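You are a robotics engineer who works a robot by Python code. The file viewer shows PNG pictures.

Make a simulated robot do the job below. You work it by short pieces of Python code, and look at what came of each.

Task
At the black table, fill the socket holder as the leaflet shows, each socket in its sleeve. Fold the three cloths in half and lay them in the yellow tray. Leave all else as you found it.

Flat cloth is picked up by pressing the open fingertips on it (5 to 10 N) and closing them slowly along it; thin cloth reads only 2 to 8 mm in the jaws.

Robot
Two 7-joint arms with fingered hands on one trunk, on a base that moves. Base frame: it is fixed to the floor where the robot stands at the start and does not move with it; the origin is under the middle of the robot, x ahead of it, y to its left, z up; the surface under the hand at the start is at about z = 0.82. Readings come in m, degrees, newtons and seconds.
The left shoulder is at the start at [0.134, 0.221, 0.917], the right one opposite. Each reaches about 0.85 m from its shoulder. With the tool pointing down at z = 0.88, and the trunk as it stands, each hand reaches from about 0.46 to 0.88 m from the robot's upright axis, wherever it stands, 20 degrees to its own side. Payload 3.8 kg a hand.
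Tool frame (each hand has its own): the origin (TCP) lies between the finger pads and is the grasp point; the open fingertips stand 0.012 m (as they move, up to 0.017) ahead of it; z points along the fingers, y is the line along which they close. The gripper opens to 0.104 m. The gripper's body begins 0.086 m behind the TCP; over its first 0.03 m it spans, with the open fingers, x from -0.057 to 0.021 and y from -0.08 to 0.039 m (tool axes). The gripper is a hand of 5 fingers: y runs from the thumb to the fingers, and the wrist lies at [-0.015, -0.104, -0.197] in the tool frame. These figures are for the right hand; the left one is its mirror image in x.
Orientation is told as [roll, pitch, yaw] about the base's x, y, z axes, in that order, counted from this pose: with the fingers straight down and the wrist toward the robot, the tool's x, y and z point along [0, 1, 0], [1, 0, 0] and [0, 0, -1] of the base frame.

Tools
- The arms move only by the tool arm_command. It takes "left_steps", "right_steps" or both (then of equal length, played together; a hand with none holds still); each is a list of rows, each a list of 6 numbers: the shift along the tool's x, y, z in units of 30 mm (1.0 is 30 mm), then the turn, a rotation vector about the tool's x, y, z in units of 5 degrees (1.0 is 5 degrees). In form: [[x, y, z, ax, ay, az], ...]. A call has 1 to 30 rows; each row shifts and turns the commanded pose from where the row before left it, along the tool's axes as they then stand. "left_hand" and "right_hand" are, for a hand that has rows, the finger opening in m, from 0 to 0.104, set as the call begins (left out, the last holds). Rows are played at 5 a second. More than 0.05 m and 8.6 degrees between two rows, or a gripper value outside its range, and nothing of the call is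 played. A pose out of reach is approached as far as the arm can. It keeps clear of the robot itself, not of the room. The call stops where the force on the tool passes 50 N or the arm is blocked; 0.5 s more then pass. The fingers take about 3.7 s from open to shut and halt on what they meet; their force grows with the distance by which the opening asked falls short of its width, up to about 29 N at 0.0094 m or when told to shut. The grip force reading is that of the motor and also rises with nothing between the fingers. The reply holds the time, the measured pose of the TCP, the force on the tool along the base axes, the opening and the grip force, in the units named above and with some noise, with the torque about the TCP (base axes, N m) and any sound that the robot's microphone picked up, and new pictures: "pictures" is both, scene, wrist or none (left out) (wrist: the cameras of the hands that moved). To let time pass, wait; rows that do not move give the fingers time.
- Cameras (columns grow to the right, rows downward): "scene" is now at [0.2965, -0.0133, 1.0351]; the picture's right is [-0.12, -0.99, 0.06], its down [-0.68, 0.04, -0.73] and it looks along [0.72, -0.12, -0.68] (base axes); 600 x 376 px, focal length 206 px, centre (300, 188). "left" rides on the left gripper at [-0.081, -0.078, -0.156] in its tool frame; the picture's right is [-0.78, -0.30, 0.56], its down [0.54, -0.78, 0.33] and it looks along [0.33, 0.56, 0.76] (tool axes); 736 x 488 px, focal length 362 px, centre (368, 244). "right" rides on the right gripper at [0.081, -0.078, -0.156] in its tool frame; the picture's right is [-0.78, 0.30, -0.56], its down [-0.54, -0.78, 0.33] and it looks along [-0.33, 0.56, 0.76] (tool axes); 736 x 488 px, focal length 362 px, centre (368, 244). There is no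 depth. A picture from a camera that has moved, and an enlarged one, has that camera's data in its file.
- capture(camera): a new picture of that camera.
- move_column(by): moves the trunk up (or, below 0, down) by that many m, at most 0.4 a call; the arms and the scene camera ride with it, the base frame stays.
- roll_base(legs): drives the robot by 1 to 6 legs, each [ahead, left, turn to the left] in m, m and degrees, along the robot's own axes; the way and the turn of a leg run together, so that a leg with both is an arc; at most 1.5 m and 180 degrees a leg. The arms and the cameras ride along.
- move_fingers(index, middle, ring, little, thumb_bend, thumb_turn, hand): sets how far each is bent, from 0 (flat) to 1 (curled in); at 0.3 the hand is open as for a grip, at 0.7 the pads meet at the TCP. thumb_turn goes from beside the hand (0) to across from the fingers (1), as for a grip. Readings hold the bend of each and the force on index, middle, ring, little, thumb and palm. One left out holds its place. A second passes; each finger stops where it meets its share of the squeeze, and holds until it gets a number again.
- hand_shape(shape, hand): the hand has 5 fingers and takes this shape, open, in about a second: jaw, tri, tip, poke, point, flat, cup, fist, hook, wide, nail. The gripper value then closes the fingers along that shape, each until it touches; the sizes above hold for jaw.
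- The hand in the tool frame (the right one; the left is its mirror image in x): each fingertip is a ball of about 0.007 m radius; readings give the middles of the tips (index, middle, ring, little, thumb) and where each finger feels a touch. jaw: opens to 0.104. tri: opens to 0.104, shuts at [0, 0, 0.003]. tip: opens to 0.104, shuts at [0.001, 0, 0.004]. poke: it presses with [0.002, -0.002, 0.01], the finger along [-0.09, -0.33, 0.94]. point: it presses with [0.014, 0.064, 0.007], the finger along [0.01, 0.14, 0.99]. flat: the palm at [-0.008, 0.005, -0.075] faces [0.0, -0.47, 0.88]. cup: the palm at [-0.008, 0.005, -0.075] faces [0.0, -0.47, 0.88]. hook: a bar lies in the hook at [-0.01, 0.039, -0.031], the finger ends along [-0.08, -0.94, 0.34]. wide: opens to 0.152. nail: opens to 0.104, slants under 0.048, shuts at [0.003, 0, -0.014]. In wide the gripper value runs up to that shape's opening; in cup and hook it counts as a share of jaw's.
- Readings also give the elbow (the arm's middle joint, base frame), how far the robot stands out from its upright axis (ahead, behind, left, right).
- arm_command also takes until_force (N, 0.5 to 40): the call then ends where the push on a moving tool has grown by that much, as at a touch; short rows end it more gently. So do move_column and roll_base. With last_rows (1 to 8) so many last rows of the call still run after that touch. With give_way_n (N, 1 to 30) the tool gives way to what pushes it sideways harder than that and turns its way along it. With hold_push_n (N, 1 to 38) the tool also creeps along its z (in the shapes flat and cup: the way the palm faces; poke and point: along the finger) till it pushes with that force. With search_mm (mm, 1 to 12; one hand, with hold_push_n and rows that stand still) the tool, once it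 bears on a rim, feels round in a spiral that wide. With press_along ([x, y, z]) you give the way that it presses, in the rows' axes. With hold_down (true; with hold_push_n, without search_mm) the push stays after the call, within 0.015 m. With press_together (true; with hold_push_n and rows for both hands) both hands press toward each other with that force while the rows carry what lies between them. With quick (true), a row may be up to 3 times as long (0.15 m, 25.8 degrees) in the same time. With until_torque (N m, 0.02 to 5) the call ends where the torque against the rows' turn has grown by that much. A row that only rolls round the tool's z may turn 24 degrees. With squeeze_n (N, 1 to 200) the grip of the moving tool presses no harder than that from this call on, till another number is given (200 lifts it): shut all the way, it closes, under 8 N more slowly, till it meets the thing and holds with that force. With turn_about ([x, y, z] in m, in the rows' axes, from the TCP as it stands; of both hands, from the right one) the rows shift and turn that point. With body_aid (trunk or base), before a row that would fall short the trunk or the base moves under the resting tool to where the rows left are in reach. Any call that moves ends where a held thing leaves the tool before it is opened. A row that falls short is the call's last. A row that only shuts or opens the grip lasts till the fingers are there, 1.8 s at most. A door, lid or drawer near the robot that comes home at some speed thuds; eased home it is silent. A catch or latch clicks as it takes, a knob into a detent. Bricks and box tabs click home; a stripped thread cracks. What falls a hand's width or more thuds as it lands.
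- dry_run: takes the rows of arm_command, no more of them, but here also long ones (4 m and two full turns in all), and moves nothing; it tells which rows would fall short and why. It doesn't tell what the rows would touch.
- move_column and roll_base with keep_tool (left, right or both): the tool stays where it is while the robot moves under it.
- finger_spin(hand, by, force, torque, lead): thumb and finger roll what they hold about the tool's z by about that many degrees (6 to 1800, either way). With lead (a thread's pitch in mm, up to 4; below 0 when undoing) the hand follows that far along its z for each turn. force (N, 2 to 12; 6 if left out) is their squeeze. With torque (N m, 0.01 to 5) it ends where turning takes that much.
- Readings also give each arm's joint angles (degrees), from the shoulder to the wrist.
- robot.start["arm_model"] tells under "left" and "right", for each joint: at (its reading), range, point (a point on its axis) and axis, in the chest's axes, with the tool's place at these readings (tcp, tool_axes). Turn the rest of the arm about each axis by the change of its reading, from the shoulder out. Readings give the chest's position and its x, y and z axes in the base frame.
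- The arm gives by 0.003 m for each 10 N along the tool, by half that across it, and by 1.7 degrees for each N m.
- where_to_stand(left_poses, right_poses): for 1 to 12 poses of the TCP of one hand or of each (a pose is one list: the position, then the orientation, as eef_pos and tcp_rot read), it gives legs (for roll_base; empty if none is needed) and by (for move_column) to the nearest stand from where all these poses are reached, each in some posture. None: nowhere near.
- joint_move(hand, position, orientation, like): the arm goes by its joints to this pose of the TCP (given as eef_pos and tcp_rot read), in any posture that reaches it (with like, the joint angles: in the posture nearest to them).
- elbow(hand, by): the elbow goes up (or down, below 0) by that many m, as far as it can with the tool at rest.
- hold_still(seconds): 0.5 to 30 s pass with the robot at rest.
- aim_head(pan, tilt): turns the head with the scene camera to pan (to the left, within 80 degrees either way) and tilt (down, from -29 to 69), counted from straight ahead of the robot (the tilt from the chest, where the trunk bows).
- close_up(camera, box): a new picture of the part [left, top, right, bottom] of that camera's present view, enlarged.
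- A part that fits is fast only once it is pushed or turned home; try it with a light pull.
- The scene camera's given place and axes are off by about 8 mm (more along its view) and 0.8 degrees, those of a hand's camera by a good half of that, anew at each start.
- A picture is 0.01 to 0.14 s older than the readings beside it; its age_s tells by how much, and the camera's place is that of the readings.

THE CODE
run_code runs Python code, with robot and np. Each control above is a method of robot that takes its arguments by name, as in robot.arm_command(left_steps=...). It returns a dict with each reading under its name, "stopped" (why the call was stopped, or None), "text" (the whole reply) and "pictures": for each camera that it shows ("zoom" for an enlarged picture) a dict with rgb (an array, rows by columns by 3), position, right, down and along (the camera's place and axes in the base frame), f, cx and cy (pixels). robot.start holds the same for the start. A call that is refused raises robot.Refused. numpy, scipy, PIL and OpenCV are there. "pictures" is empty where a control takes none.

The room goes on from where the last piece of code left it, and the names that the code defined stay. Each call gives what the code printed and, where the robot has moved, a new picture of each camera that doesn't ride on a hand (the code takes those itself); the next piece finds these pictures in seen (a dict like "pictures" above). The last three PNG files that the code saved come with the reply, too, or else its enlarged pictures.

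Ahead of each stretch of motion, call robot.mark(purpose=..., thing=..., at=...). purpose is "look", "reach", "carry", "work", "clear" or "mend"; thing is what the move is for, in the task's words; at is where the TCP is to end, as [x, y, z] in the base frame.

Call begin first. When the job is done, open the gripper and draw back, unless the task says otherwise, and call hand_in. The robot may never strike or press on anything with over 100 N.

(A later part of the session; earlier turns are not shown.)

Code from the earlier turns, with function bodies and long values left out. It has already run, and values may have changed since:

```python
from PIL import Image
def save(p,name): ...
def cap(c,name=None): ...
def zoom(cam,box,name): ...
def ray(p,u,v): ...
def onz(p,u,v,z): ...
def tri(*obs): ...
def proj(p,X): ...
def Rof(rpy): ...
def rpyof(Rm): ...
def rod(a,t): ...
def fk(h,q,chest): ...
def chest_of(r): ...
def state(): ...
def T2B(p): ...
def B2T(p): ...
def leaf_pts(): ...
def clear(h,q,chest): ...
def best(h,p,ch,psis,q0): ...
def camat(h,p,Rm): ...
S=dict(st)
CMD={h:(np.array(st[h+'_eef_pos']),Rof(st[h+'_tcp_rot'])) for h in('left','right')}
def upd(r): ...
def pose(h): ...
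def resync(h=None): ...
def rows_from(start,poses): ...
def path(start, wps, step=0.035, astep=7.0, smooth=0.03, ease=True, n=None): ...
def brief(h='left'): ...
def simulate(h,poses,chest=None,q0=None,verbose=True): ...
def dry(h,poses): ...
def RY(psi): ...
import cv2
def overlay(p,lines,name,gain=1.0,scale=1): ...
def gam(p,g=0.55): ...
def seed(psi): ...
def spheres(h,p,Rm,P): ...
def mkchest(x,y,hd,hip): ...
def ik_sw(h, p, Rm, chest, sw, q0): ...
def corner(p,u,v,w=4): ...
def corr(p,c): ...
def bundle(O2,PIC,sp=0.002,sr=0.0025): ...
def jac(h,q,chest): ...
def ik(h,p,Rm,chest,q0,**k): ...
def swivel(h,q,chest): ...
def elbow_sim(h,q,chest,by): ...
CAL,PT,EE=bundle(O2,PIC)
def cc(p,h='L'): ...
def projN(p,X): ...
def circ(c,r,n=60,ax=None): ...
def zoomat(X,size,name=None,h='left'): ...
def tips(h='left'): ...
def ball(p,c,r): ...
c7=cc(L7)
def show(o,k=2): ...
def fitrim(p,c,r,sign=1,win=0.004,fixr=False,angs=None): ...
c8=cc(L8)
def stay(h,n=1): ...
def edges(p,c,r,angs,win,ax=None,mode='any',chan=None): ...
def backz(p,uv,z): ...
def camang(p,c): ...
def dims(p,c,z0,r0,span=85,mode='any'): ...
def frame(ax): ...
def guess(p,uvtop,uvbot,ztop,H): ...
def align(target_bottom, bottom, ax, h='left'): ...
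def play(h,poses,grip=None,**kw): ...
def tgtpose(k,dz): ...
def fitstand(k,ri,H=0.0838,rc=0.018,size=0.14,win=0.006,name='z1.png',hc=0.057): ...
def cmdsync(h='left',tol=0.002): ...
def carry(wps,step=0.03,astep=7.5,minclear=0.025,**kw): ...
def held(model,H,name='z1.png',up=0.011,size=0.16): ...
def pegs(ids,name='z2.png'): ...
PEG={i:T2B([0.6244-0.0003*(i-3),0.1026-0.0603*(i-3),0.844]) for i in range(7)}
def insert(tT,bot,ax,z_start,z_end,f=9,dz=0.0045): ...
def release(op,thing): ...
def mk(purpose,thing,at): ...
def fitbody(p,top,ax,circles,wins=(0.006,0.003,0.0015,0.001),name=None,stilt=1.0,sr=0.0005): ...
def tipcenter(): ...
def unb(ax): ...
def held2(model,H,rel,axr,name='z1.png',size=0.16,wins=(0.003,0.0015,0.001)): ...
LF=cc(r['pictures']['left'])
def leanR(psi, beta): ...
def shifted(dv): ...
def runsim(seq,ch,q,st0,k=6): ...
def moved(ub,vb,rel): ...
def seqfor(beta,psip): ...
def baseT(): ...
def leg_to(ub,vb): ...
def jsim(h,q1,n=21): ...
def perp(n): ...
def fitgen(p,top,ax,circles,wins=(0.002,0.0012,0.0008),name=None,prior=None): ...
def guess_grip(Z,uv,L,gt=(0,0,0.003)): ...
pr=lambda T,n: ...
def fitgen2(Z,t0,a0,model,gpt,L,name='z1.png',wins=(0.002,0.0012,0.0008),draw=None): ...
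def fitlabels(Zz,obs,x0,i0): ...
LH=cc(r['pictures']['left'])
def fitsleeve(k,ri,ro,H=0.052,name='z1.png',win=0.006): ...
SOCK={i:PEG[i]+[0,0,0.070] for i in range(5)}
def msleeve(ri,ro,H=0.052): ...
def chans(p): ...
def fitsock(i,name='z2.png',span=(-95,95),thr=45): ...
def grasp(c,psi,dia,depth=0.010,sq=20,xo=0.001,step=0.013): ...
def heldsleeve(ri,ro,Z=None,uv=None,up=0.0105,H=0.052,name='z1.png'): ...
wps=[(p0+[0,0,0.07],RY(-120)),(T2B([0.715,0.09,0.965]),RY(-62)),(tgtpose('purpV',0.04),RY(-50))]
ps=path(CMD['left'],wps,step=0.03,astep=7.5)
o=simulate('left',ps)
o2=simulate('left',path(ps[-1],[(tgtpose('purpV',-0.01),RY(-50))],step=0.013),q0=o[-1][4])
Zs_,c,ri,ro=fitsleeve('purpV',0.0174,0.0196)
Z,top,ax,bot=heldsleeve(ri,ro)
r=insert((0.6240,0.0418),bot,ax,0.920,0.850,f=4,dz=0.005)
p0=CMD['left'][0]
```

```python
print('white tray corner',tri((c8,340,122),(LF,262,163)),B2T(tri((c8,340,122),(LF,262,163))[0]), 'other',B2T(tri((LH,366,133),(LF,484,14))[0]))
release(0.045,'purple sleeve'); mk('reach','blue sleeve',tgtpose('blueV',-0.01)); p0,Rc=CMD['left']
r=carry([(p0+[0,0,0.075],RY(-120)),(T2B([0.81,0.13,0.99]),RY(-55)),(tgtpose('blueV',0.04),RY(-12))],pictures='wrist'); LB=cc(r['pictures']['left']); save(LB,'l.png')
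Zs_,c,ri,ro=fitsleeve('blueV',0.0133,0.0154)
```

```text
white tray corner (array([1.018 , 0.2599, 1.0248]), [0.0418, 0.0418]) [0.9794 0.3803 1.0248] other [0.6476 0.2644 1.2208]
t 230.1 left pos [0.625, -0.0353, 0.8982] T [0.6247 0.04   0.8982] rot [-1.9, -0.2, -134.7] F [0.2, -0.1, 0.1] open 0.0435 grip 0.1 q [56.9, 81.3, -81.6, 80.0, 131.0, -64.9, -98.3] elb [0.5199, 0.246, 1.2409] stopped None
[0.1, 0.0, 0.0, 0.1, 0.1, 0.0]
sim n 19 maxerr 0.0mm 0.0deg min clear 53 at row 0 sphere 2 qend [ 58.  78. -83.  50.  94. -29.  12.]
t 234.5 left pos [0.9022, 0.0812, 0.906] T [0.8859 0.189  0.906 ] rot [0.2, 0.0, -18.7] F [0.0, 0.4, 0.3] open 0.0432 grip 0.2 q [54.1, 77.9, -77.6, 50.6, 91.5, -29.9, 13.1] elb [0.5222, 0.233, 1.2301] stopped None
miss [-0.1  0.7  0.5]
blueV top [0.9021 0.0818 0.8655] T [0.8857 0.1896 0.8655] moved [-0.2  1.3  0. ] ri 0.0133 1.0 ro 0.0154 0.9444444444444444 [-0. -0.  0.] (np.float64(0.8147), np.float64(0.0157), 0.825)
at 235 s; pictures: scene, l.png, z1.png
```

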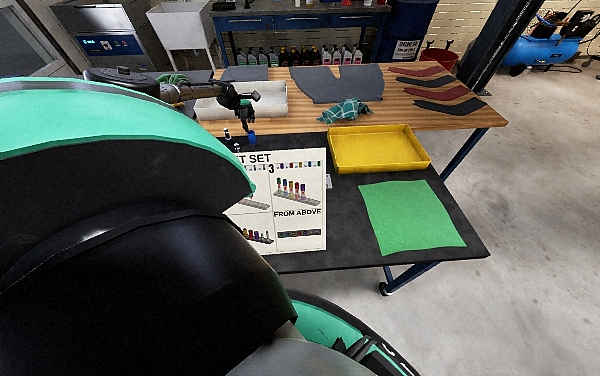

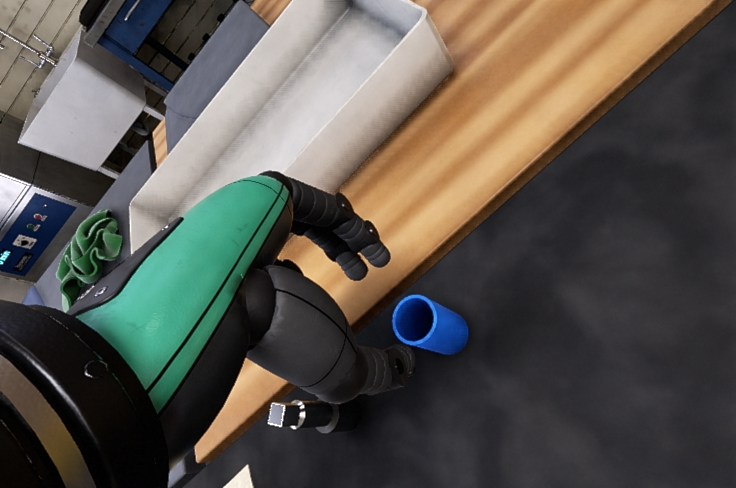

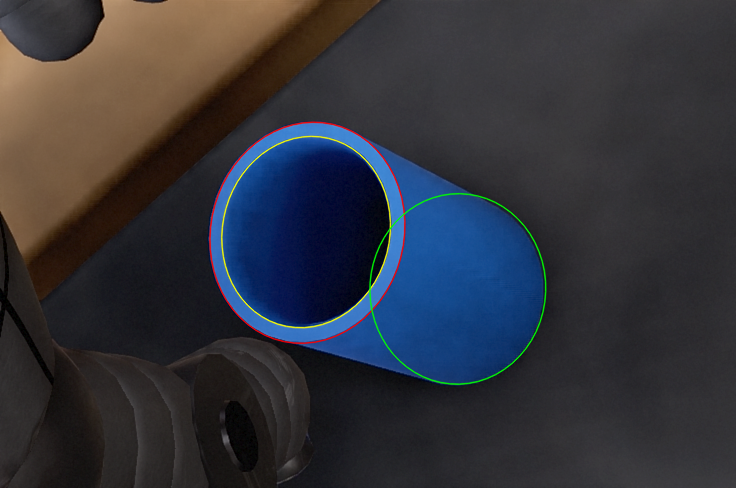

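```python
wt=[B2T(onz(LB,u,v,0.83)) for u,v in[(453,70),(340,192)]]; print('tray foot',wt,'wood foot',B2T(onz(Zs_,380,0,0.8135)),B2T(onz(Zs_,47,299,0.8135)))
wf=B2T(onz(Zs_,47,299,0.8135)); o_,d_=ray(Zs_,30,272); o_,d_=B2T(o_),B2T(d_); print('wood top z',(o_+d_*(wf[0]-o_[0])/d_[0]))
assert min(w[0] for w in wt)>0.99
grasp(c,-12,0.031,sq=9,xo=0.0005)
mk('carry','blue sleeve',SOCK[1]-[0,0,0.015]); p0=CMD['left'][0]
r=carry([(p0+[0,0,0.15],RY(-28)),(T2B([0.66,0.215,1.015]),RY(-115)),(SOCK[1]+[0,0,0.068],RY(-128))],pictures='wrist'); save(r['pictures']['left'],'l.png')
print(S['left_finger forces'],tipcenter())
Z,top,ax,bot=heldsleeve(ri,ro); Tc,Tr=fitsock(1,span=(-80,80))
```

```text
tray foot [array([1.0586, 0.0401, 0.83  ]), array([1.0571, 0.1911, 0.83  ])] wood foot [0.9349 0.1695 0.8135] [0.936  0.2569 0.8135]
wood top z [0.936  0.2515 0.8249]
t 236.2 left pos [0.9009, 0.0814, 0.8561] T [0.8846 0.189  0.8561] rot [0.2, 0.0, -18.9] F [0.0, -0.1, 0.2] open 0.0416 grip 0.1 q [51.9, 71.0, -81.6, 40.9, 101.7, -24.6, 4.9] elb [0.524, 0.2072, 1.2042] stopped None
t 238.0 left pos [0.901, 0.0814, 0.8559] T [0.8847 0.1891 0.8559] rot [0.2, 0.1, -18.9] F [0.1, 0.1, 0.1] open 0.0186 grip 6.8 q [51.9, 70.9, -81.7, 40.9, 101.7, -24.6, 4.9] elb [0.524, 0.2072, 1.2042] stopped None
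[5.9, 2.1, 0.0, 0.0, 7.9, 0.1] [[-0.0105, 0.0156, 0.0054], [0.0095, 0.0149, 0.0036], [0.0235, -0.0072, -0.0608], [0.0363, -0.0078, -0.0659], [0.0014, -0.0219, 0.0031]] (array([-0.0011, -0.0021]), np.float64(0.020000562113575645))
sim n 20 maxerr 0.0mm 0.0deg min clear 48 at row 0 sphere 23 qend [  62.  107.  -87.   85.  138.  -78. -115.]
t 242.4 left pos [0.6473, 0.1475, 0.982] T [0.6249 0.2242 0.982 ] rot [0.2, -0.2, -134.8] F [0.0, 0.3, 0.4] open 0.0181 grip 9.0 q [60.8, 107.4, -86.5, 84.8, 139.2, -78.0, -116.1] elb [0.4589, 0.3411, 1.3118] stopped None
miss [0. 1. 0.]
[7.5, 3.6, 0.0, 0.1, 9.6, 0.1] (array([-0.0006, -0.0017]), np.float64(0.019402080121484092))
top rel tool [-0.0007  0.0002 -0.011 ] axis [-0.0501  0.0344  0.9981] [1.0, 1.0, 1.0] bottom T [0.627  0.2231 0.9411]
by collar [0.6235 0.2221 0.9141] [1.0, 0.97] by rim [0.6235 0.2218 0.914 ] [1.0]
at 242 s; pictures: scene, l.png, z1.png, z2.png
```

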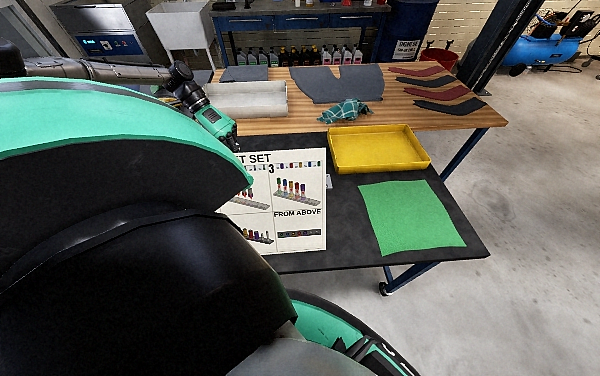

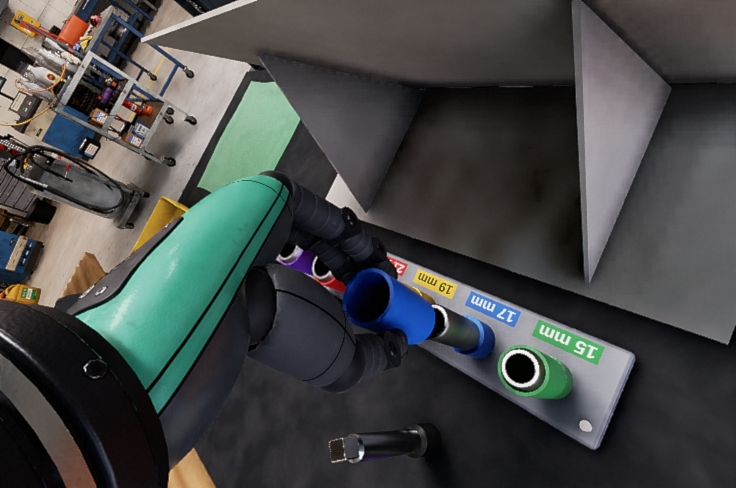

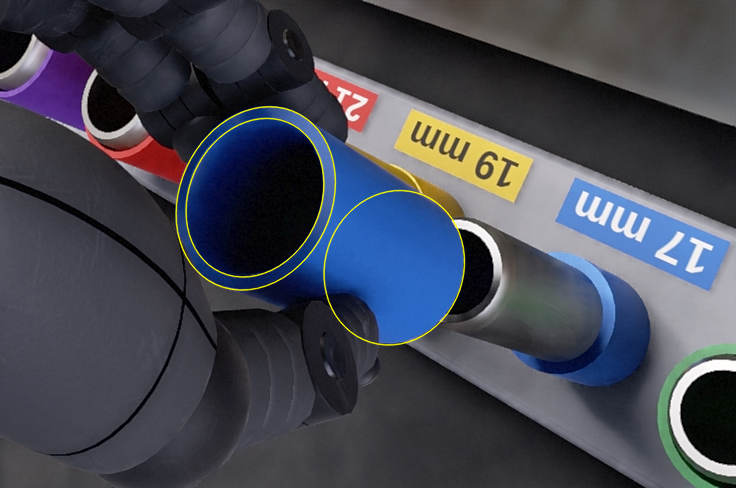

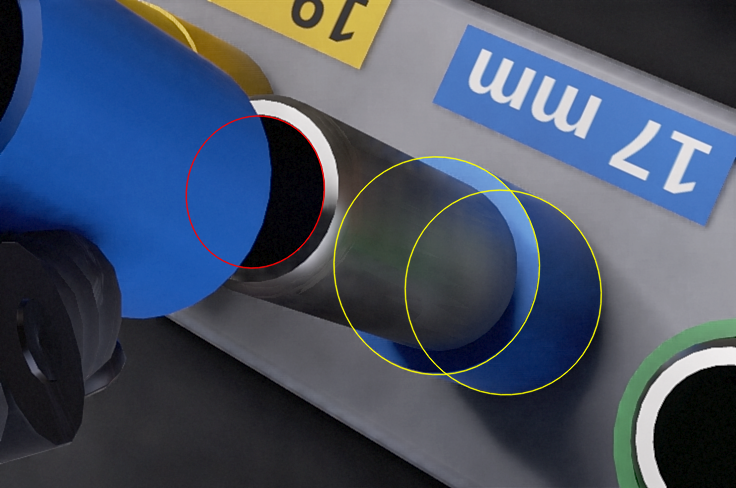

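```python
ZX1=zoomat(PT['long']-[0,0,0.05],0.16); save(gam(ZX1,0.6),'z2.png')
r=insert((0.6235,0.2219),bot,ax,0.920,0.850,f=4,dz=0.005); print(S['left_finger forces'])
save(gam(zoomat(pose('left')[0]-[0,0,0.03],0.14),0.7),'z1.png')
```

```text
t 246.9 left pos [0.6469, 0.1451, 0.8972] T [0.6248 0.2218 0.8972] rot [-3.2, -0.5, -135.2] F [-0.6, -0.3, 1.7] open 0.0189 grip 8.8 q [55.9, 96.3, -93.6, 74.5, 143.3, -72.9, -122.7] elb [0.4909, 0.3062, 1.2798] stopped stopped in row 20 (left hand): the force on the tool changed by as much as was asked; the commanded pose now lies on the row's line, as far along as the tool got
bottom z 0.8562393413960457
[8.4, 2.6, 0.0, 0.1, 9.8, 0.1]
at 247 s; pictures: scene, z2.png, z1.png
```

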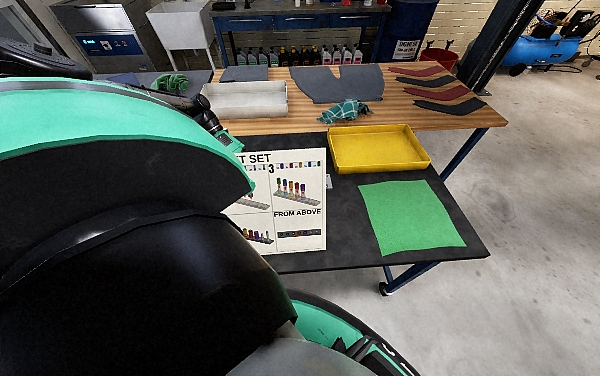

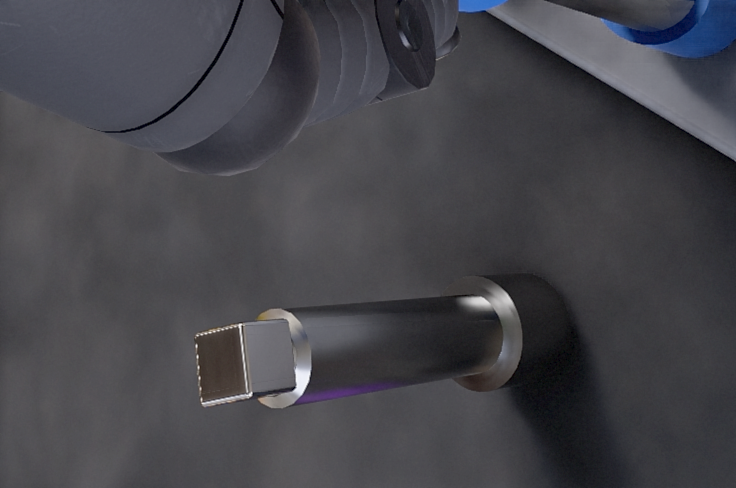

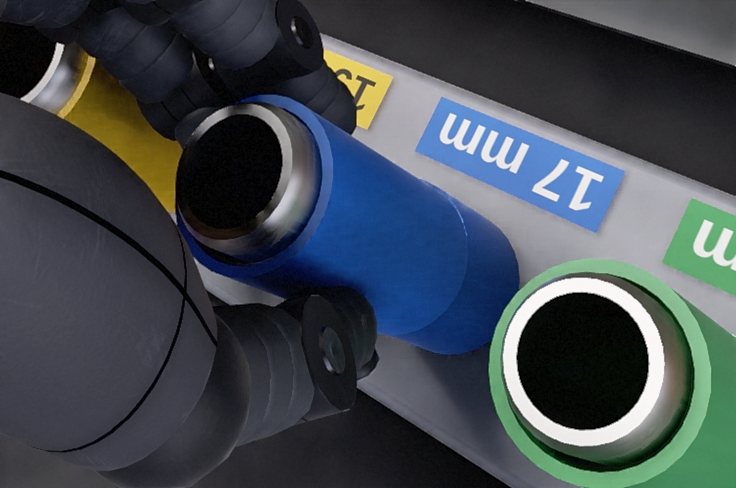

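```python
def sqyaw(Zz,cs,z):
    P=np.array([B2T(onz(Zz,u,v,z)) for u,v in cs]); d=np.roll(P,-1,0)-P; a=np.degrees(np.arctan2(d[:,1],d[:,0])); m=np.degrees(np.angle(np.exp(4j*np.radians(a)).sum()))/4
    print('centre',P.mean(0),'sides',np.round(np.linalg.norm(d,axis=1)*1000,1),'yaw',np.round(a),round(m,1)); return T2B(P.mean(0)),m
cl,yl=sqyaw(ZX1,[(195,335),(243,323),(252,397),(203,407)],0.938)
cl2,_=sqyaw(c7,[(466,247),(496,226),(519,251),(487,276)],0.938)
cs,ys=sqyaw(LB,[(271,403),(284,404),(281,427),(267,424)],0.8855)
sqyaw(c8,[(467,247),(476,237),(490,243),(481,255)],0.8855)
p0=CMD['left'][0]
PEG[5]=T2B([0.6237,-0.0182,0.844]);PEG[6]=T2B([0.6235,-0.0783,0.844])
for ps_ in(ys,):
  for pl in (yl-90,yl):
    print(ps_,pl)
    runsim(([(p0+[0,0,0.11],RY(-120)),(cs+[-0.03,0,0.12],RY(ps_-30)),(cs+[0,0,0.04],RY(ps_))],[(cs-[0,0,0.004],RY(ps_))],[(cs+[0,0,0.11],RY(ps_-10)),(T2B([0.66,0.0,1.0]),RY(-150)),(PEG[5]+[0,0,0.085],RY(-180))],[(PEG[5]+[0,0,0.053],RY(-180))],
      [(PEG[5]+[0,0,0.14],RY(-170)),(cl+[0,0,0.06],RY(pl)),(cl+[0,0,0.04],RY(pl))],[(cl-[0,0,0.004],RY(pl))],[(cl+[0,0,0.08],RY(pl-10)),(T2B([0.68,-0.06,1.02]),RY(-160)),(PEG[6]+[0,0,0.135],RY(-180))],[(PEG[6]+[0,0,0.106],RY(-180))]),chest_of(S),np.array(S['left_joint angles']),CMD['left'])
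```

```text
centre [0.7206 0.2121 0.938 ] sides [11.9 12.1 11.8 12. ] yaw [ 134.   44.  -47. -136.] 43.8
centre [0.7204 0.2135 0.938 ] sides [11.4 11.2 11.9 12.3] yaw [-142.  133.   43.  -50.] 41.3
centre [0.8904 0.2974 0.8855] sides [12.5 13.3 13.5 12.7] yaw [-125.  144.   52.  -41.] -37.6
centre [0.8869 0.2919 0.8855] sides [10.9 13.2 11.9 14.3] yaw [ -46. -123.  140.   52.] -39.5
-37.59935160813203 -46.20632916682229
   n17 maxe32 minc54/2 sw-164 [54, 69, -72, 9, 141, -57, -69] q3min -92 q5max 145 |q6|min 57 q7 -120..-69
   n3 maxe33 minc39/23 sw-163 [48, 67, -68, 9, 143, -53, -70] q3min -70 q5max 143 |q6|min 53 q7 -70..-69
   n24 maxe67 minc28/23 sw-121 [75, 27, -142, 3, 163, -108, -157] q3min -142 q5max 163 |q6|min 54 q7 -157..-70
   n1 maxe51 minc10/23 sw-121 [72, 26, -140, 3, 163, -105, -158] q3min -140 q5max 163 |q6|min 105 q7 -158..-158
   n22 maxe157 minc20/23 sw-144 [63, 65, -100, 3, 163, -64, -75] q3min -140 q5max 163 |q6|min 64 q7 -156..-74
   n3 maxe151 minc25/23 sw-145 [53, 62, -90, 3, 163, -60, -79] q3min -97 q5max 163 |q6|min 60 q7 -79..-76
   n22 maxe146 minc38/23 sw-125 [82, 22, -142, 3, 163, -111, -150] q3min -142 q5max 163 |q6|min 63 q7 -150..-79
   n1 maxe42 minc43/23 sw-125 [79, 22, -141, 3, 163, -109, -151] q3min -141 q5max 163 |q6|min 109 q7 -151..-151
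-37.59935160813203 43.79367083317771
   n17 maxe32 minc54/2 sw-164 [54, 69, -72, 9, 141, -57, -69] q3min -92 q5max 145 |q6|min 57 q7 -120..-69
   n3 maxe33 minc39/23 sw-163 [48, 67, -68, 9, 143, -53, -70] q3min -70 q5max 143 |q6|min 53 q7 -70..-69
   n24 maxe67 minc28/23 sw-121 [75, 27, -142, 3, 163, -108, -157] q3min -142 q5max 163 |q6|min 54 q7 -157..-70
   n1 maxe51 minc10/23 sw-121 [72, 26, -140, 3, 163, -105, -158] q3min -140 q5max 163 |q6|min 105 q7 -158..-158
   n26 maxe709 minc13/0 sw161 [9, -22, -146, 3, 56, -69, -171] q3min -146 q5max 163 |q6|min 69 q7 -171..-150
   n3 maxe694 minc194/11 sw160 [9, -22, -146, 3, 56, -68, -171] q3min -146 q5max 56 |q6|min 68 q7 -171..-171
   n31 maxe731 minc79/2 sw-129 [80, -22, -146, 3, 158, -114, -171] q3min -146 q5max 163 |q6|min 69 q7 -171..-171
   n1 maxe374 minc183/23 sw-129 [79, -22, -146, 3, 158, -114, -171] q3min -146 q5max 158 |q6|min 114 q7 -171..-171
at 247 s; pictures: none, as the robot has not moved
```

```python
cs=T2B([0.888,0.292,0.8855]); cl=T2B([0.7205,0.2128,0.938]); ys=-38.5; pl=-47
for be,bl,pf in((22,0,-180),(28,15,-180)):
    print(be,bl)
    runsim(([(p0+[0,0,0.11],RY(-120)),(cs+[-0.04,-0.02,0.12],leanR(ys-20,be)),(cs+[0,0,0.04],leanR(ys,be))],[(cs-[0,0,0.004],leanR(ys,be))],[(cs+[-0.01,-0.01,0.11],leanR(ys-5,be)),(T2B([0.76,0.09,1.01]),leanR(-90,be)),(T2B([0.65,0.0,1.0]),leanR(-160,be)),(PEG[5]+[0,0,0.085],leanR(pf,be))],[(PEG[5]+[0,0,0.053],leanR(pf,be))],
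      [(PEG[5]+[0,0,0.14],leanR(-170,be)),(cl+[0,0,0.06],leanR(pl,bl)),(cl+[0,0,0.04],leanR(pl,bl))],[(cl-[0,0,0.004],leanR(pl,bl))],[(cl+[0,0,0.08],leanR(pl-10,bl)),(T2B([0.68,-0.06,1.02]),leanR(-160,bl)),(PEG[6]+[0,0,0.135],leanR(pf,bl))],[(PEG[6]+[0,0,0.106],leanR(pf,bl))]),chest_of(S),np.array(S['left_joint angles']),CMD['left'])
```

```text
22 0
   n17 maxe0 minc54/2 sw29 [47, 88, -79, 53, 114, -21, -40] q3min -92 q5max 143 |q6|min 21 q7 -120..-40
   n3 maxe0 minc59/23 sw32 [43, 81, -78, 45, 126, -18, -51] q3min -79 q5max 126 |q6|min 18 q7 -51..-43
   n24 maxe0 minc31/2 sw7 [62, 71, -79, 71, 127, -85, -147] q3min -79 q5max 136 |q6|min 18 q7 -147..-40
   n1 maxe0 minc30/2 sw9 [60, 68, -80, 67, 127, -83, -150] q3min -80 q5max 127 |q6|min 83 q7 -150..-150
   n22 maxe0 minc30/2 sw39 [39, 115, -77, 95, 146, -23, -51] q3min -82 q5max 149 |q6|min 23 q7 -147..-50
   n3 maxe0 minc60/11 sw40 [43, 110, -83, 92, 148, -19, -56] q3min -83 q5max 148 |q6|min 19 q7 -56..-52
   n22 maxe0 minc53/2 sw-14 [67, 50, -64, 58, 104, -108, -122] q3min -82 q5max 147 |q6|min 22 q7 -122..-56
   n1 maxe0 minc47/23 sw-13 [65, 48, -65, 55, 103, -106, -124] q3min -65 q5max 103 |q6|min 106 q7 -124..-124
28 15
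   n17 maxe0 minc54/2 sw30 [37, 89, -69, 59, 89, -17, -18] q3min -92 q5max 143 |q6|min 16 q7 -120..-18
   n3 maxe0 minc60/23 sw31 [35, 83, -70, 52, 95, -13, -23] q3min -70 q5max 95 |q6|min 13 q7 -23..-19
   n24 maxe0 minc31/2 sw10 [62, 73, -80, 72, 132, -82, -153] q3min -80 q5max 140 |q6|min 14 q7 -153..-22
   n1 maxe0 minc30/2 sw12 [59, 70, -82, 68, 133, -81, -157] q3min -82 q5max 133 |q6|min 81 q7 -157..-157
   n22 maxe0 minc18/11 sw56 [12, 123, -63, 107, 151, 1, -54] q3min -84 q5max 152 |q6|min 1 q7 -153..-53
   n3 maxe0 minc32/11 sw56 [10, 116, -63, 103, 150, 4, -55] q3min -63 q5max 151 |q6|min 2 q7 -55..-54
   n22 maxe0 minc32/11 sw-14 [58, 58, -56, 67, 110, -99, -129] q3min -69 q5max 148 |q6|min 1 q7 -129..-56
   n1 maxe0 minc41/23 sw-13 [56, 56, -57, 64, 109, -97, -132] q3min -57 q5max 109 |q6|min 97 q7 -132..-132
at 247 s; pictures: none, as the robot has not moved
```

```python
release(0.037,'blue sleeve'); mk('reach','short extension',cs-[0,0,0.005]); p0,Rc=CMD['left']; be=22
r=carry([(p0+[0,0,0.11],RY(-120)),(cs+[-0.04,-0.02,0.125],leanR(ys-20,be)),(cs+[0,0,0.05],leanR(ys,be))])
r=upd(robot.hand_shape(shape='tip',hand='left')); resync('left'); print(S['left_fingertips'],S['left_opening'])
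save(cap('left'),'l.png'); ZS1=zoomat(cs-[0,0,0.025],0.11); save(gam(ZS1,0.6),'z1.png')
```

```text
t 248.7 left pos [0.6469, 0.1454, 0.8966] T [0.6247 0.2221 0.8966] rot [-3.2, -0.5, -135.2] F [-0.1, 0.1, 0.2] open 0.0359 grip 0.1 q [55.9, 96.2, -93.7, 74.5, 143.3, -72.9, -122.8] elb [0.4909, 0.3062, 1.2798] stopped None
[0.0, 0.1, 0.0, 0.1, 0.0, 0.1]
sim n 17 maxerr 0.0mm 0.0deg min clear 54 at row 0 sphere 2 qend [ 47.  89. -77.  55. 112. -22. -38.]
t 252.4 left pos [0.9169, 0.1844, 0.9345] T [0.8881 0.2932 0.9345] rot [21.8, 0.2, -45.2] F [-0.7, 0.3, 0.1] open 0.0359 grip 0.1 q [46.6, 88.6, -76.7, 54.1, 112.6, -22.1, -38.3] elb [0.507, 0.2771, 1.259] stopped None
miss [ 0.3  1.2 -1. ]
[[-0.003, 0.0584, 0.0036], [0.0097, -0.0036, -0.0426], [0.0247, -0.0072, -0.0565], [0.0362, -0.008, -0.0628], [0.0003, -0.0592, 0.0016]] 0.0977
at 254 s; pictures: scene, l.png, z1.png
```

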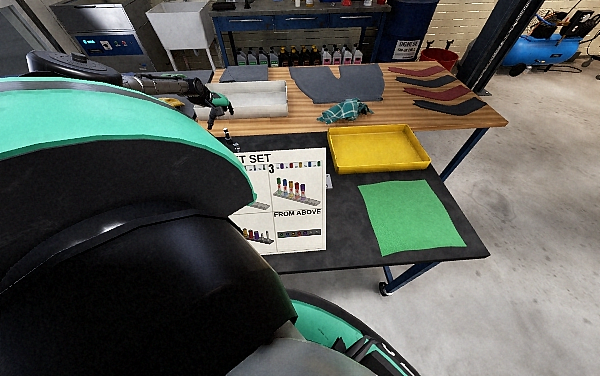

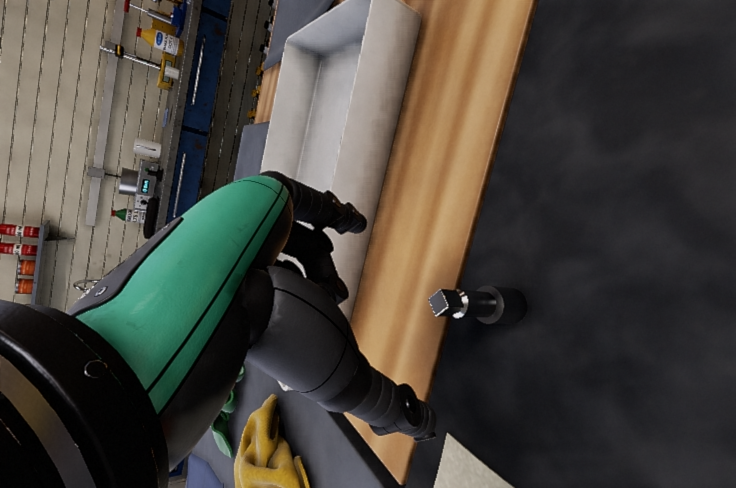

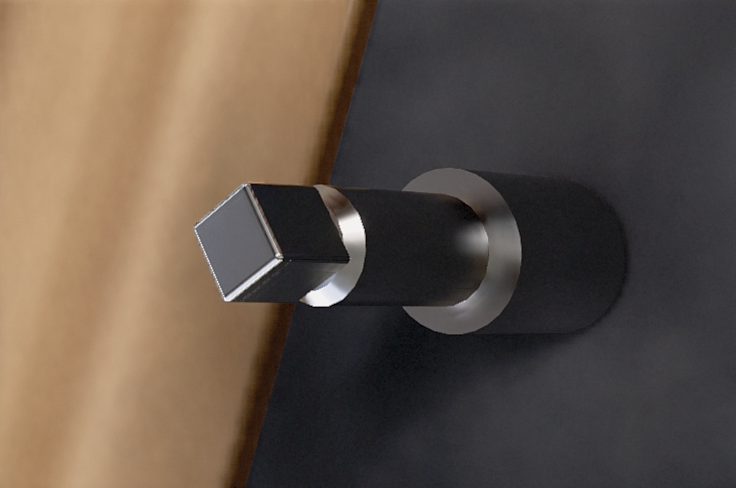

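```python
csq=[(195,228),(246,184),(283,259),(226,302)]
for zt in(0.883,0.886,0.889):
    c,yw=sqyaw(ZS1,csq,zt); print('  ',dims(ZS1,c,zt-0.049,0.0125,span=100),dims(ZS1,c,zt-0.074,0.0125,span=70))
print(B2T(tri((ZS1,237.5,243),(LB,276,414.5),(c8,479,246),(c7,241.5,387.5))[0]))
c,yw=sqyaw(ZS1,csq,0.886)
overlay(gam(ZS1,0.5),[(circ(c-[0,0,h],r_),(255,255,0)) for h,r_ in[(0.015,0.0087),(0.048,0.0125),(0.073,0.0125)]],'z1.png')
```

```text
centre [0.8936 0.2934 0.883 ] sides [12.1 12.5 12.6 12.2] yaw [-129.  142.   49.  -40.] -39.4
   (np.float64(0.834), np.float64(0.0129), 0.775) (np.float64(0.8077), np.float64(0.0148), 0.7)
centre [0.8909 0.2925 0.886 ] sides [11.9 12.3 12.4 12. ] yaw [-129.  142.   49.  -40.] -39.4
   (np.float64(0.8379), np.float64(0.0127), 0.775) (np.float64(0.8113), np.float64(0.0141), 0.75)
centre [0.8882 0.2915 0.889 ] sides [11.7 12.  12.2 11.7] yaw [-129.  142.   49.  -40.] -39.4
   (np.float64(0.8418), np.float64(0.0125), 0.775) (np.float64(0.8163), np.float64(0.0142), 0.725)
[0.8853 0.2905 0.8906]
centre [0.8909 0.2925 0.886 ] sides [11.9 12.3 12.4 12. ] yaw [-129.  142.   49.  -40.] -39.4
at 254 s; pictures: z1.png
```

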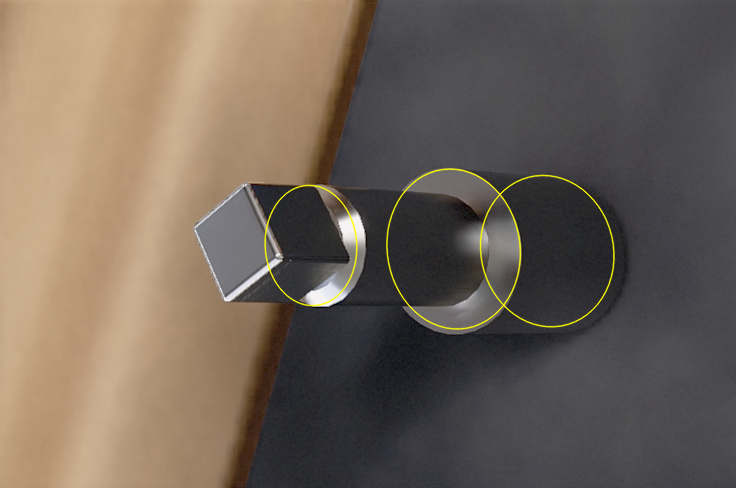

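```python
cs,ys=sqyaw(ZS1,csq,0.890); Rs=leanR(ys,be)
g=cs-[0,0,0.0085]-Rs@[-0.0005,0,0.003]
r=play('left',path(CMD['left'],[(g,Rs)],step=0.008),grip=0.028); r=play('left',stay('left',1),grip=0.026); brief(); print(S['left_fingertips'],[B2T(t) for t in tips()][::4])
ZS2=zoomat(cs-[0,0,0.025],0.11)
def sqpts(c,yaw,s=0.006): return [c+T2B(rod([0,0,1],np.radians(yaw))@[a*s,b*s,0]) for a,b in[(1,1),(1,-1),(-1,-1),(-1,1),(1,1)]]
overlay(gam(ZS2,0.5),[(circ(cs-[0,0,h],r_),(255,255,0)) for h,r_ in[(0.047,0.0125),(0.075,0.0125)]]+[(sqpts(cs,ys),(255,0,0))]+[(ball(ZS2,t,0.007),(0,255,0)) for t in tips()[::4]],'z1.png')
```

```text
centre [0.8873 0.2912 0.89  ] sides [11.6 12.  12.1 11.7] yaw [-129.  142.   49.  -40.] -39.4
t 258.7 left pos [0.9155, 0.1821, 0.8846] T [0.887  0.2908 0.8846] rot [22.1, -0.1, -46.4] F [-0.6, 0.1, 0.0] open 0.0243 grip 0.1 q [40.2, 81.9, -75.4, 46.6, 126.3, -17.8, -51.8] elb [0.5129, 0.2582, 1.2301] stopped None
[[-0.0013, 0.02, 0.0047], [0.01, -0.0043, -0.0471], [0.0256, -0.0074, -0.0556], [0.0362, -0.008, -0.0628], [0.0001, -0.02, 0.003]] [array([0.9028, 0.2785, 0.8798]), array([0.8723, 0.3044, 0.8818])]
at 259 s; pictures: scene, z1.png
```

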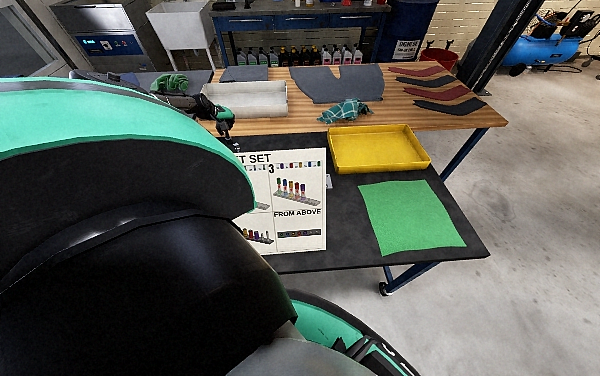

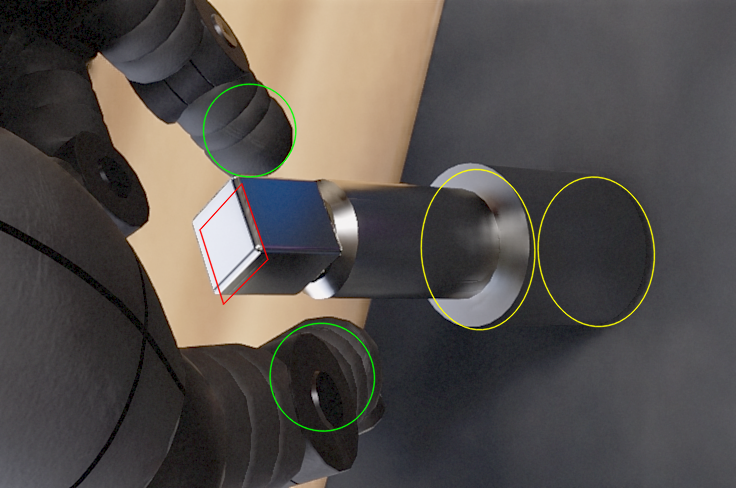

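```python
p0,Rc=CMD['left']
r=play('left',[(p0+Rc@[0,0.0008,0],Rc)],grip=0.0,squeeze_n=11); r=play('left',stay('left',1),grip=0.0); brief(); print(S['left_finger forces'],S['left_fingertips'])
ZS3=zoomat(cs-[0,0,0.025],0.11); p,Rm=pose('left'); REF=(p,Rm); save(gam(ZS3,0.5),'z2.png')
mk('carry','short extension',PEG[5]+[0,0,0.055])
r=carry([(p+[-0.003,-0.003,0.115],leanR(ys-5,be)),(T2B([0.78,0.09,1.015]),leanR(-90,be)),(T2B([0.65,-0.01,1.0]),leanR(-160,be)),(PEG[5]+[0,0,0.092],leanR(-180,be))],pictures='wrist'); save(r['pictures']['left'],'l.png'); print(S['left_finger forces'],S['left_fingertips'])
ZS4=zoomat(pose('left')[0]-[0,0,0.04],0.14); save(gam(ZS4,0.6),'z1.png')
```

```text
t 260.9 left pos [0.9158, 0.1815, 0.8842] T [0.8874 0.2902 0.8842] rot [22.1, -0.1, -46.4] F [0.1, 0.3, -0.1] open 0.0086 grip 11.1 q [40.2, 81.7, -75.3, 46.4, 126.1, -17.9, -51.8] elb [0.5131, 0.2569, 1.2289] stopped None
[10.4, 0.1, 0.0, 0.0, 10.1, 0.1] [[-0.0021, 0.011, 0.0045], [0.0075, -0.0026, -0.057], [0.0253, -0.0066, -0.0641], [0.036, -0.0057, -0.07], [0.0002, -0.0122, 0.0031]]
sim n 25 maxerr 0.0mm 0.0deg min clear 32 at row 24 sphere 2 qend [  59.   71.  -72.   72.  125.  -87. -145.]
t 266.3 left pos [0.6179, -0.0941, 0.9371] T [ 0.6247 -0.0192  0.9371] rot [22.3, -0.3, 173.2] F [-0.5, 0.2, -1.3] open 0.0086 grip 11.2 q [59.6, 71.0, -73.3, 71.9, 125.7, -87.1, -145.3] elb [0.5311, 0.199, 1.22] stopped None
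miss [ 0.9 -1.1  1.1]
[9.7, 0.0, 0.0, 0.0, 9.9, 0.0] [[-0.0021, 0.011, 0.0045], [0.0079, -0.0019, -0.0589], [0.0249, -0.0045, -0.0648], [0.037, -0.0048, -0.0712], [0.0002, -0.0122, 0.0031]]
at 266 s; pictures: scene, z2.png, l.png, z1.png
```

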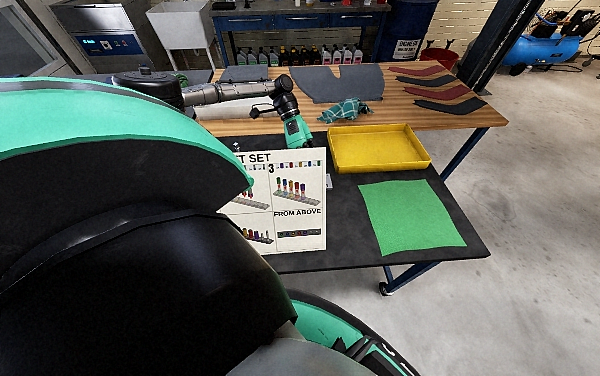

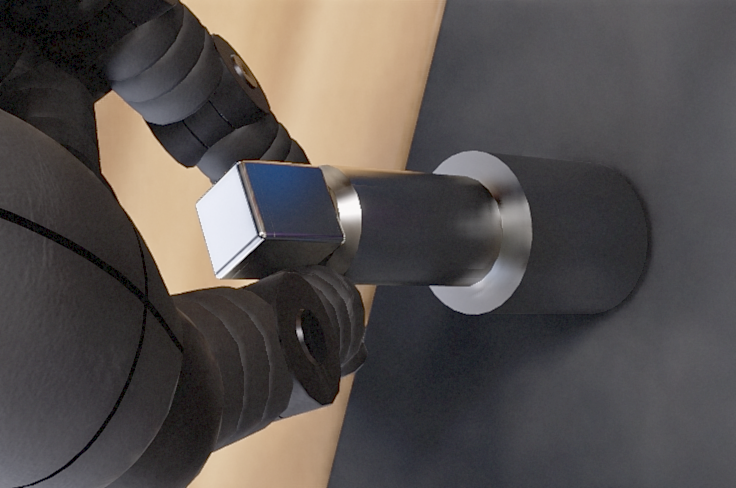

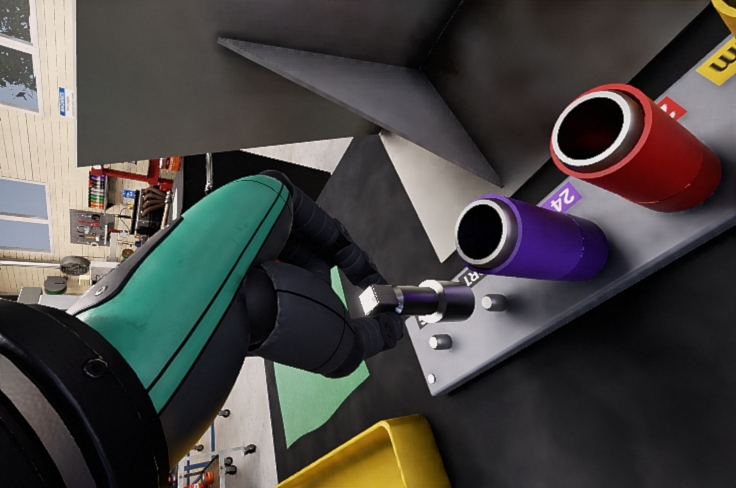

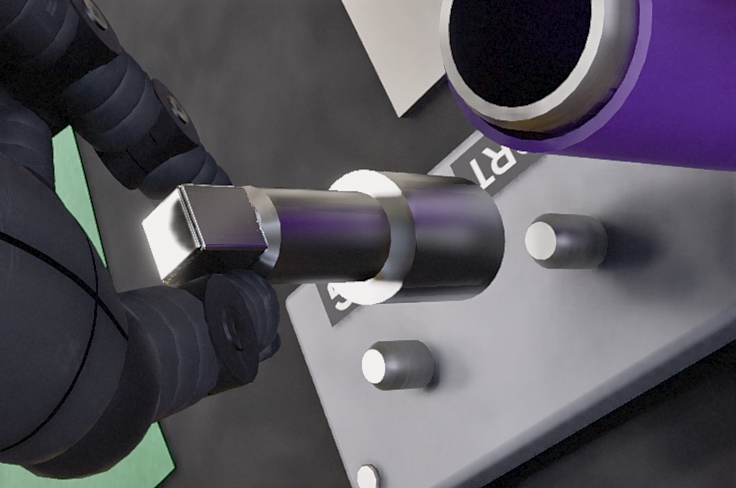

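```python
def pegpair(Zz,uv5,uv6):
    c5,r5,o5=fitrim(Zz,onz(Zz,*uv5,0.844),0.0041,sign=-1,win=0.0015); c6,r6,o6=fitrim(Zz,onz(Zz,*uv6,0.844),0.0041,sign=-1,win=0.0015)
    o=np.array(Zz['position']); k=0.0603/np.linalg.norm(c5-c6); print('z=.844:',B2T(c5),B2T(c6),round(r5,4),round(r6,4),o5,o6,'by pitch',B2T(o+(c5-o)*k),B2T(o+(c6-o)*k)); return o+(c5-o)*k,o+(c6-o)*k
P5,P6=pegpair(ZS4,(540,240),(373,365))
def fitext(Zz,csq_uv,H,hc,ztop,name='z1.png'):
    t0=np.mean([onz(Zz,u,v,ztop) for u,v in csq_uv],0)
    pr=lambda T,n:np.concatenate([(T-t0)/0.0003,n[:2]/0.2])
    T,n,q=fitgen(Zz,t0,[0,0,1],[(hc,0.0125,130,0),(H,0.0125,75,0)],wins=(0.003,0.002,0.001,0.0007),prior=pr,name=name)
    p,Rm=pose('left'); print('top',B2T(T),'axis',B2T(n),q,'bottom',B2T(T-n*H)); return T,n,T-n*H
T3,n3,b3=fitext(ZS3,[(196,203),(240,161),(263,234),(217,279)],0.075,0.047,0.890,name='z2.png')
p,Rm=pose('left'); tpred=p+Rm@REF[1].T@(T3-REF[0]); print('pred top',B2T(tpred),proj(ZS4,tpred),'pred bottom',B2T(p+Rm@REF[1].T@(b3-REF[0])))
T4,n4,b4=fitext(ZS4,[(142,222),(180,185),(200,247),(162,285)],0.075,0.047,tpred[2])
```

```text
z=.844: [ 0.622  -0.0191  0.844 ] [ 0.6217 -0.0791  0.844 ] 0.004 0.0041 1.0 1.0 by pitch [ 0.6216 -0.0198  0.843 ] [ 0.6213 -0.0801  0.843 ]
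top [0.8895 0.2884 0.8901] axis [ 0.0167 -0.0149  0.9997] [0.67, 0.83] bottom [0.8883 0.2895 0.8151]
pred top [ 0.6219 -0.0192  0.943 ] [165.6951 226.9887] pred bottom [ 0.6233 -0.0195  0.868 ]
top [ 0.6236 -0.0179  0.943 ] axis [0.0425 0.0501 0.9978] [0.75, 0.94] bottom [ 0.6204 -0.0216  0.8682]
at 266 s; pictures: z2.png, z1.png
```

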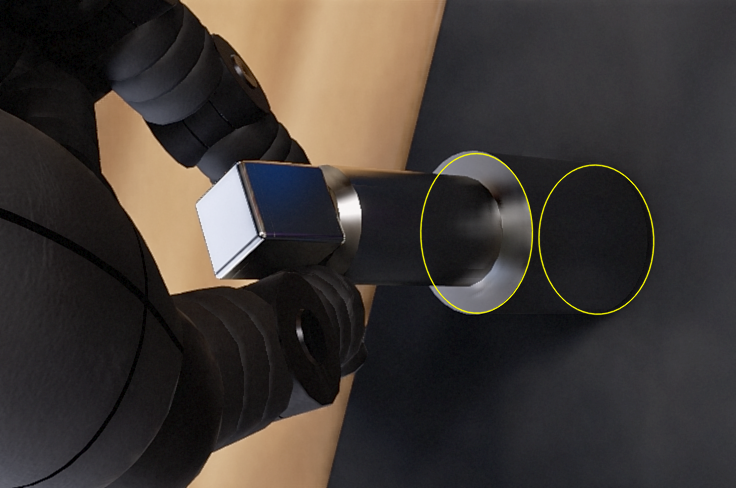

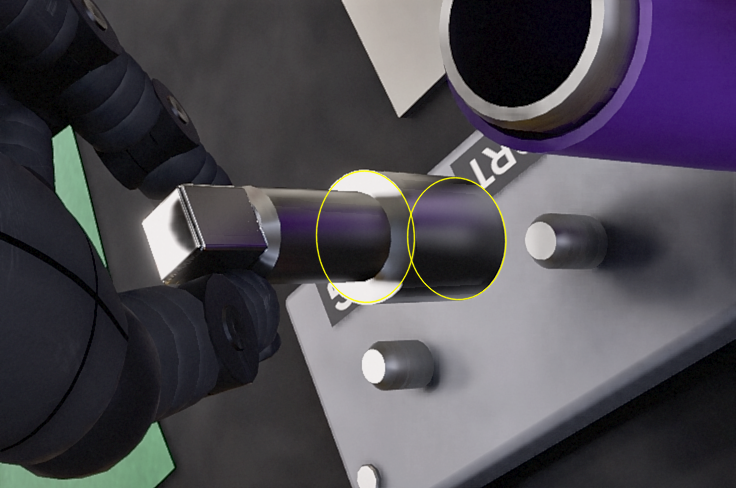

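```python
def nz(Zz,u,v): return np.round(np.array([(u-Zz['cx'])/Zz['f'],(v-Zz['cy'])/Zz['f']])*200,2)
for a,b in [((196,203),(142,222)),((263,234),(200,247)),((217,279),(162,285)),((472,151),(363,170)),((476,314),(366,304)),((532,236),(414,238)),((649,240),(504,238))]: print(nz(ZS3,*a),nz(ZS4,*b))
def rewarp(Za_,Zb_):
    s=Zb_['f']/Za_['f']; M=np.array([[s,0,Zb_['cx']-s*Za_['cx']],[0,s,Zb_['cy']-s*Za_['cy']]]); return cv2.warpAffine(np.asarray(gam(Za_,0.5)['rgb']),M,(736,488))
w=rewarp(ZS3,ZS4); b=np.asarray(gam(ZS4,0.5)['rgb']); im=np.stack([w.mean(2),b.mean(2),b.mean(2)],-1).astype(np.uint8)[130:350,100:560]; Image.fromarray(cv2.resize(im,None,fx=2,fy=2)).save('z1.png')
```

```text
[-5.56 28.53] [-4.78 28.99]
[ 4.25 33.07] [ 5.45 33.4 ]
[-2.49 39.66] [-1.25 40.1 ]
[34.84 20.92] [34.21 19.81]
[35.43 44.78] [34.74 43.45]
[43.63 33.37] [43.21 31.81]
[60.76 33.95] [59.09 31.81]
at 266 s; pictures: z1.png
```

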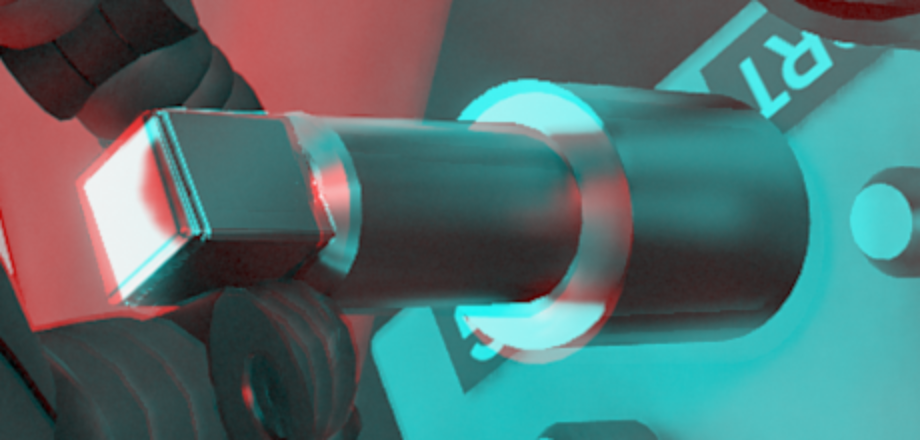

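```python
ax=T2B([0.038,0.032,1.0]); ax/=np.linalg.norm(ax); bot=T2B([0.6205,-0.0213,0.8678])
pn,Rn=align(T2B([0.6219,-0.0194,0.85]),bot,ax); simulate('left',[(pn,Rn),(pn-[0,0,0.022],Rn)])
r=insert((0.6219,-0.0194),bot,ax,0.850,0.822,f=5); print(S['left_finger forces'],S['left_fingertips'])
ZS5=zoomat(pose('left')[0]-[0,0,0.04],0.14); save(gam(ZS5,0.6),'z1.png')
```

```text
sim n 2 maxerr 0.0mm 0.0deg min clear 28 at row 1 sphere 2 qend [  57.   68.  -75.   70.  123.  -83. -147.]
t 269.1 left pos [0.6175, -0.0946, 0.8987] T [ 0.6244 -0.0197  0.8987] rot [20.7, 1.9, 173.1] F [-0.9, -0.3, 0.3] open 0.0095 grip 10.4 q [56.5, 68.4, -73.8, 70.1, 122.6, -83.1, -146.6] elb [0.5289, 0.1898, 1.2079] stopped stopped in row 11 (left hand): the force on the tool changed by as much as was asked; the commanded pose now lies on the row's line, as far along as the tool got
bottom z 0.829257262503873
[10.3, 0.0, 0.0, 0.0, 9.8, 0.1] [[-0.0022, 0.0115, 0.0041], [0.0079, -0.0019, -0.0589], [0.0255, -0.0041, -0.065], [0.037, -0.0048, -0.0712], [-0.0005, -0.0119, 0.0033]]
at 269 s; pictures: scene, z1.png
```

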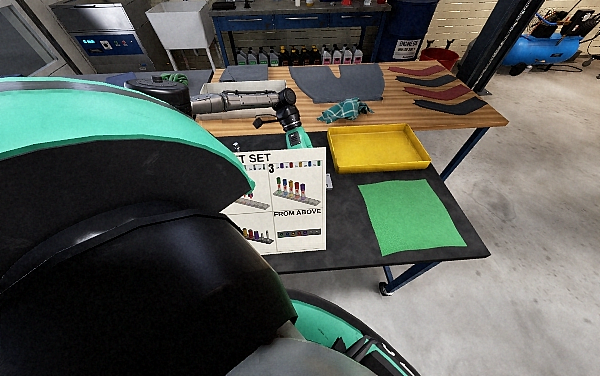

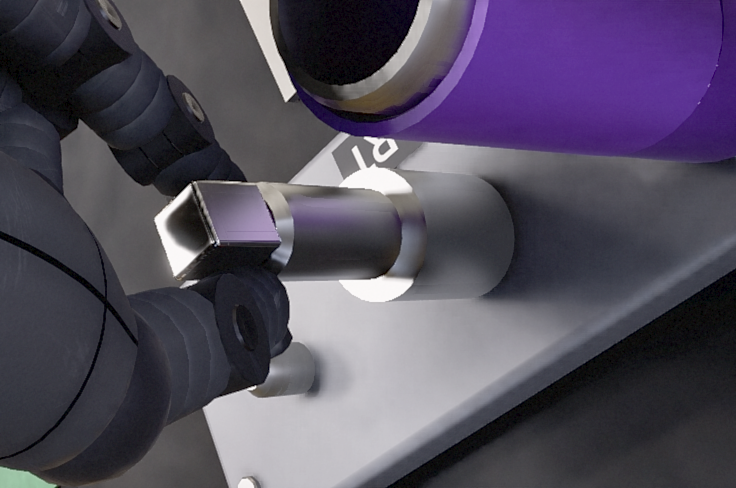

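```python
release(0.028,'short extension'); cl=T2B([0.7203,0.2125,0.9395]); mk('reach','long extension',cl-[0,0,0.005]); p0,Rc=CMD['left']
r=carry([(p0+T2B([0.005,0,0.09]),leanR(-175,20)),(cl+[0,-0.02,0.065],leanR(-62,2)),(cl+[0,0,0.035],leanR(pl,0))])
save(cap('left'),'l.png'); ZL1_=zoomat(cl-[0,0,0.045],0.13); save(gam(ZL1_,0.6),'z1.png')
```

```text
t 270.8 left pos [0.6176, -0.0934, 0.8982] T [ 0.6243 -0.0185  0.8982] rot [20.6, 2.0, 173.1] F [-0.3, 0.2, 0.2] open 0.0265 grip 0.1 q [56.4, 68.5, -73.8, 70.2, 122.6, -83.1, -146.7] elb [0.529, 0.1911, 1.2079] stopped None
[0.0, 0.1, 0.0, 0.1, 0.0, 0.0]
sim n 22 maxerr 0.0mm 0.0deg min clear 30 at row 0 sphere 2 qend [ 40. 115. -78.  96. 145. -22. -50.]
t 275.6 left pos [0.7399, 0.1244, 0.9754] T [0.7196 0.2124 0.9754] rot [0.3, -0.1, -53.7] F [-0.2, 0.3, 0.2] open 0.0265 grip 0.0 q [43.7, 114.9, -79.8, 96.1, 140.6, -22.7, -47.1] elb [0.4449, 0.3442, 1.3541] stopped None
miss [-0.7 -0.   0.9]
at 276 s; pictures: scene, l.png, z1.png
```

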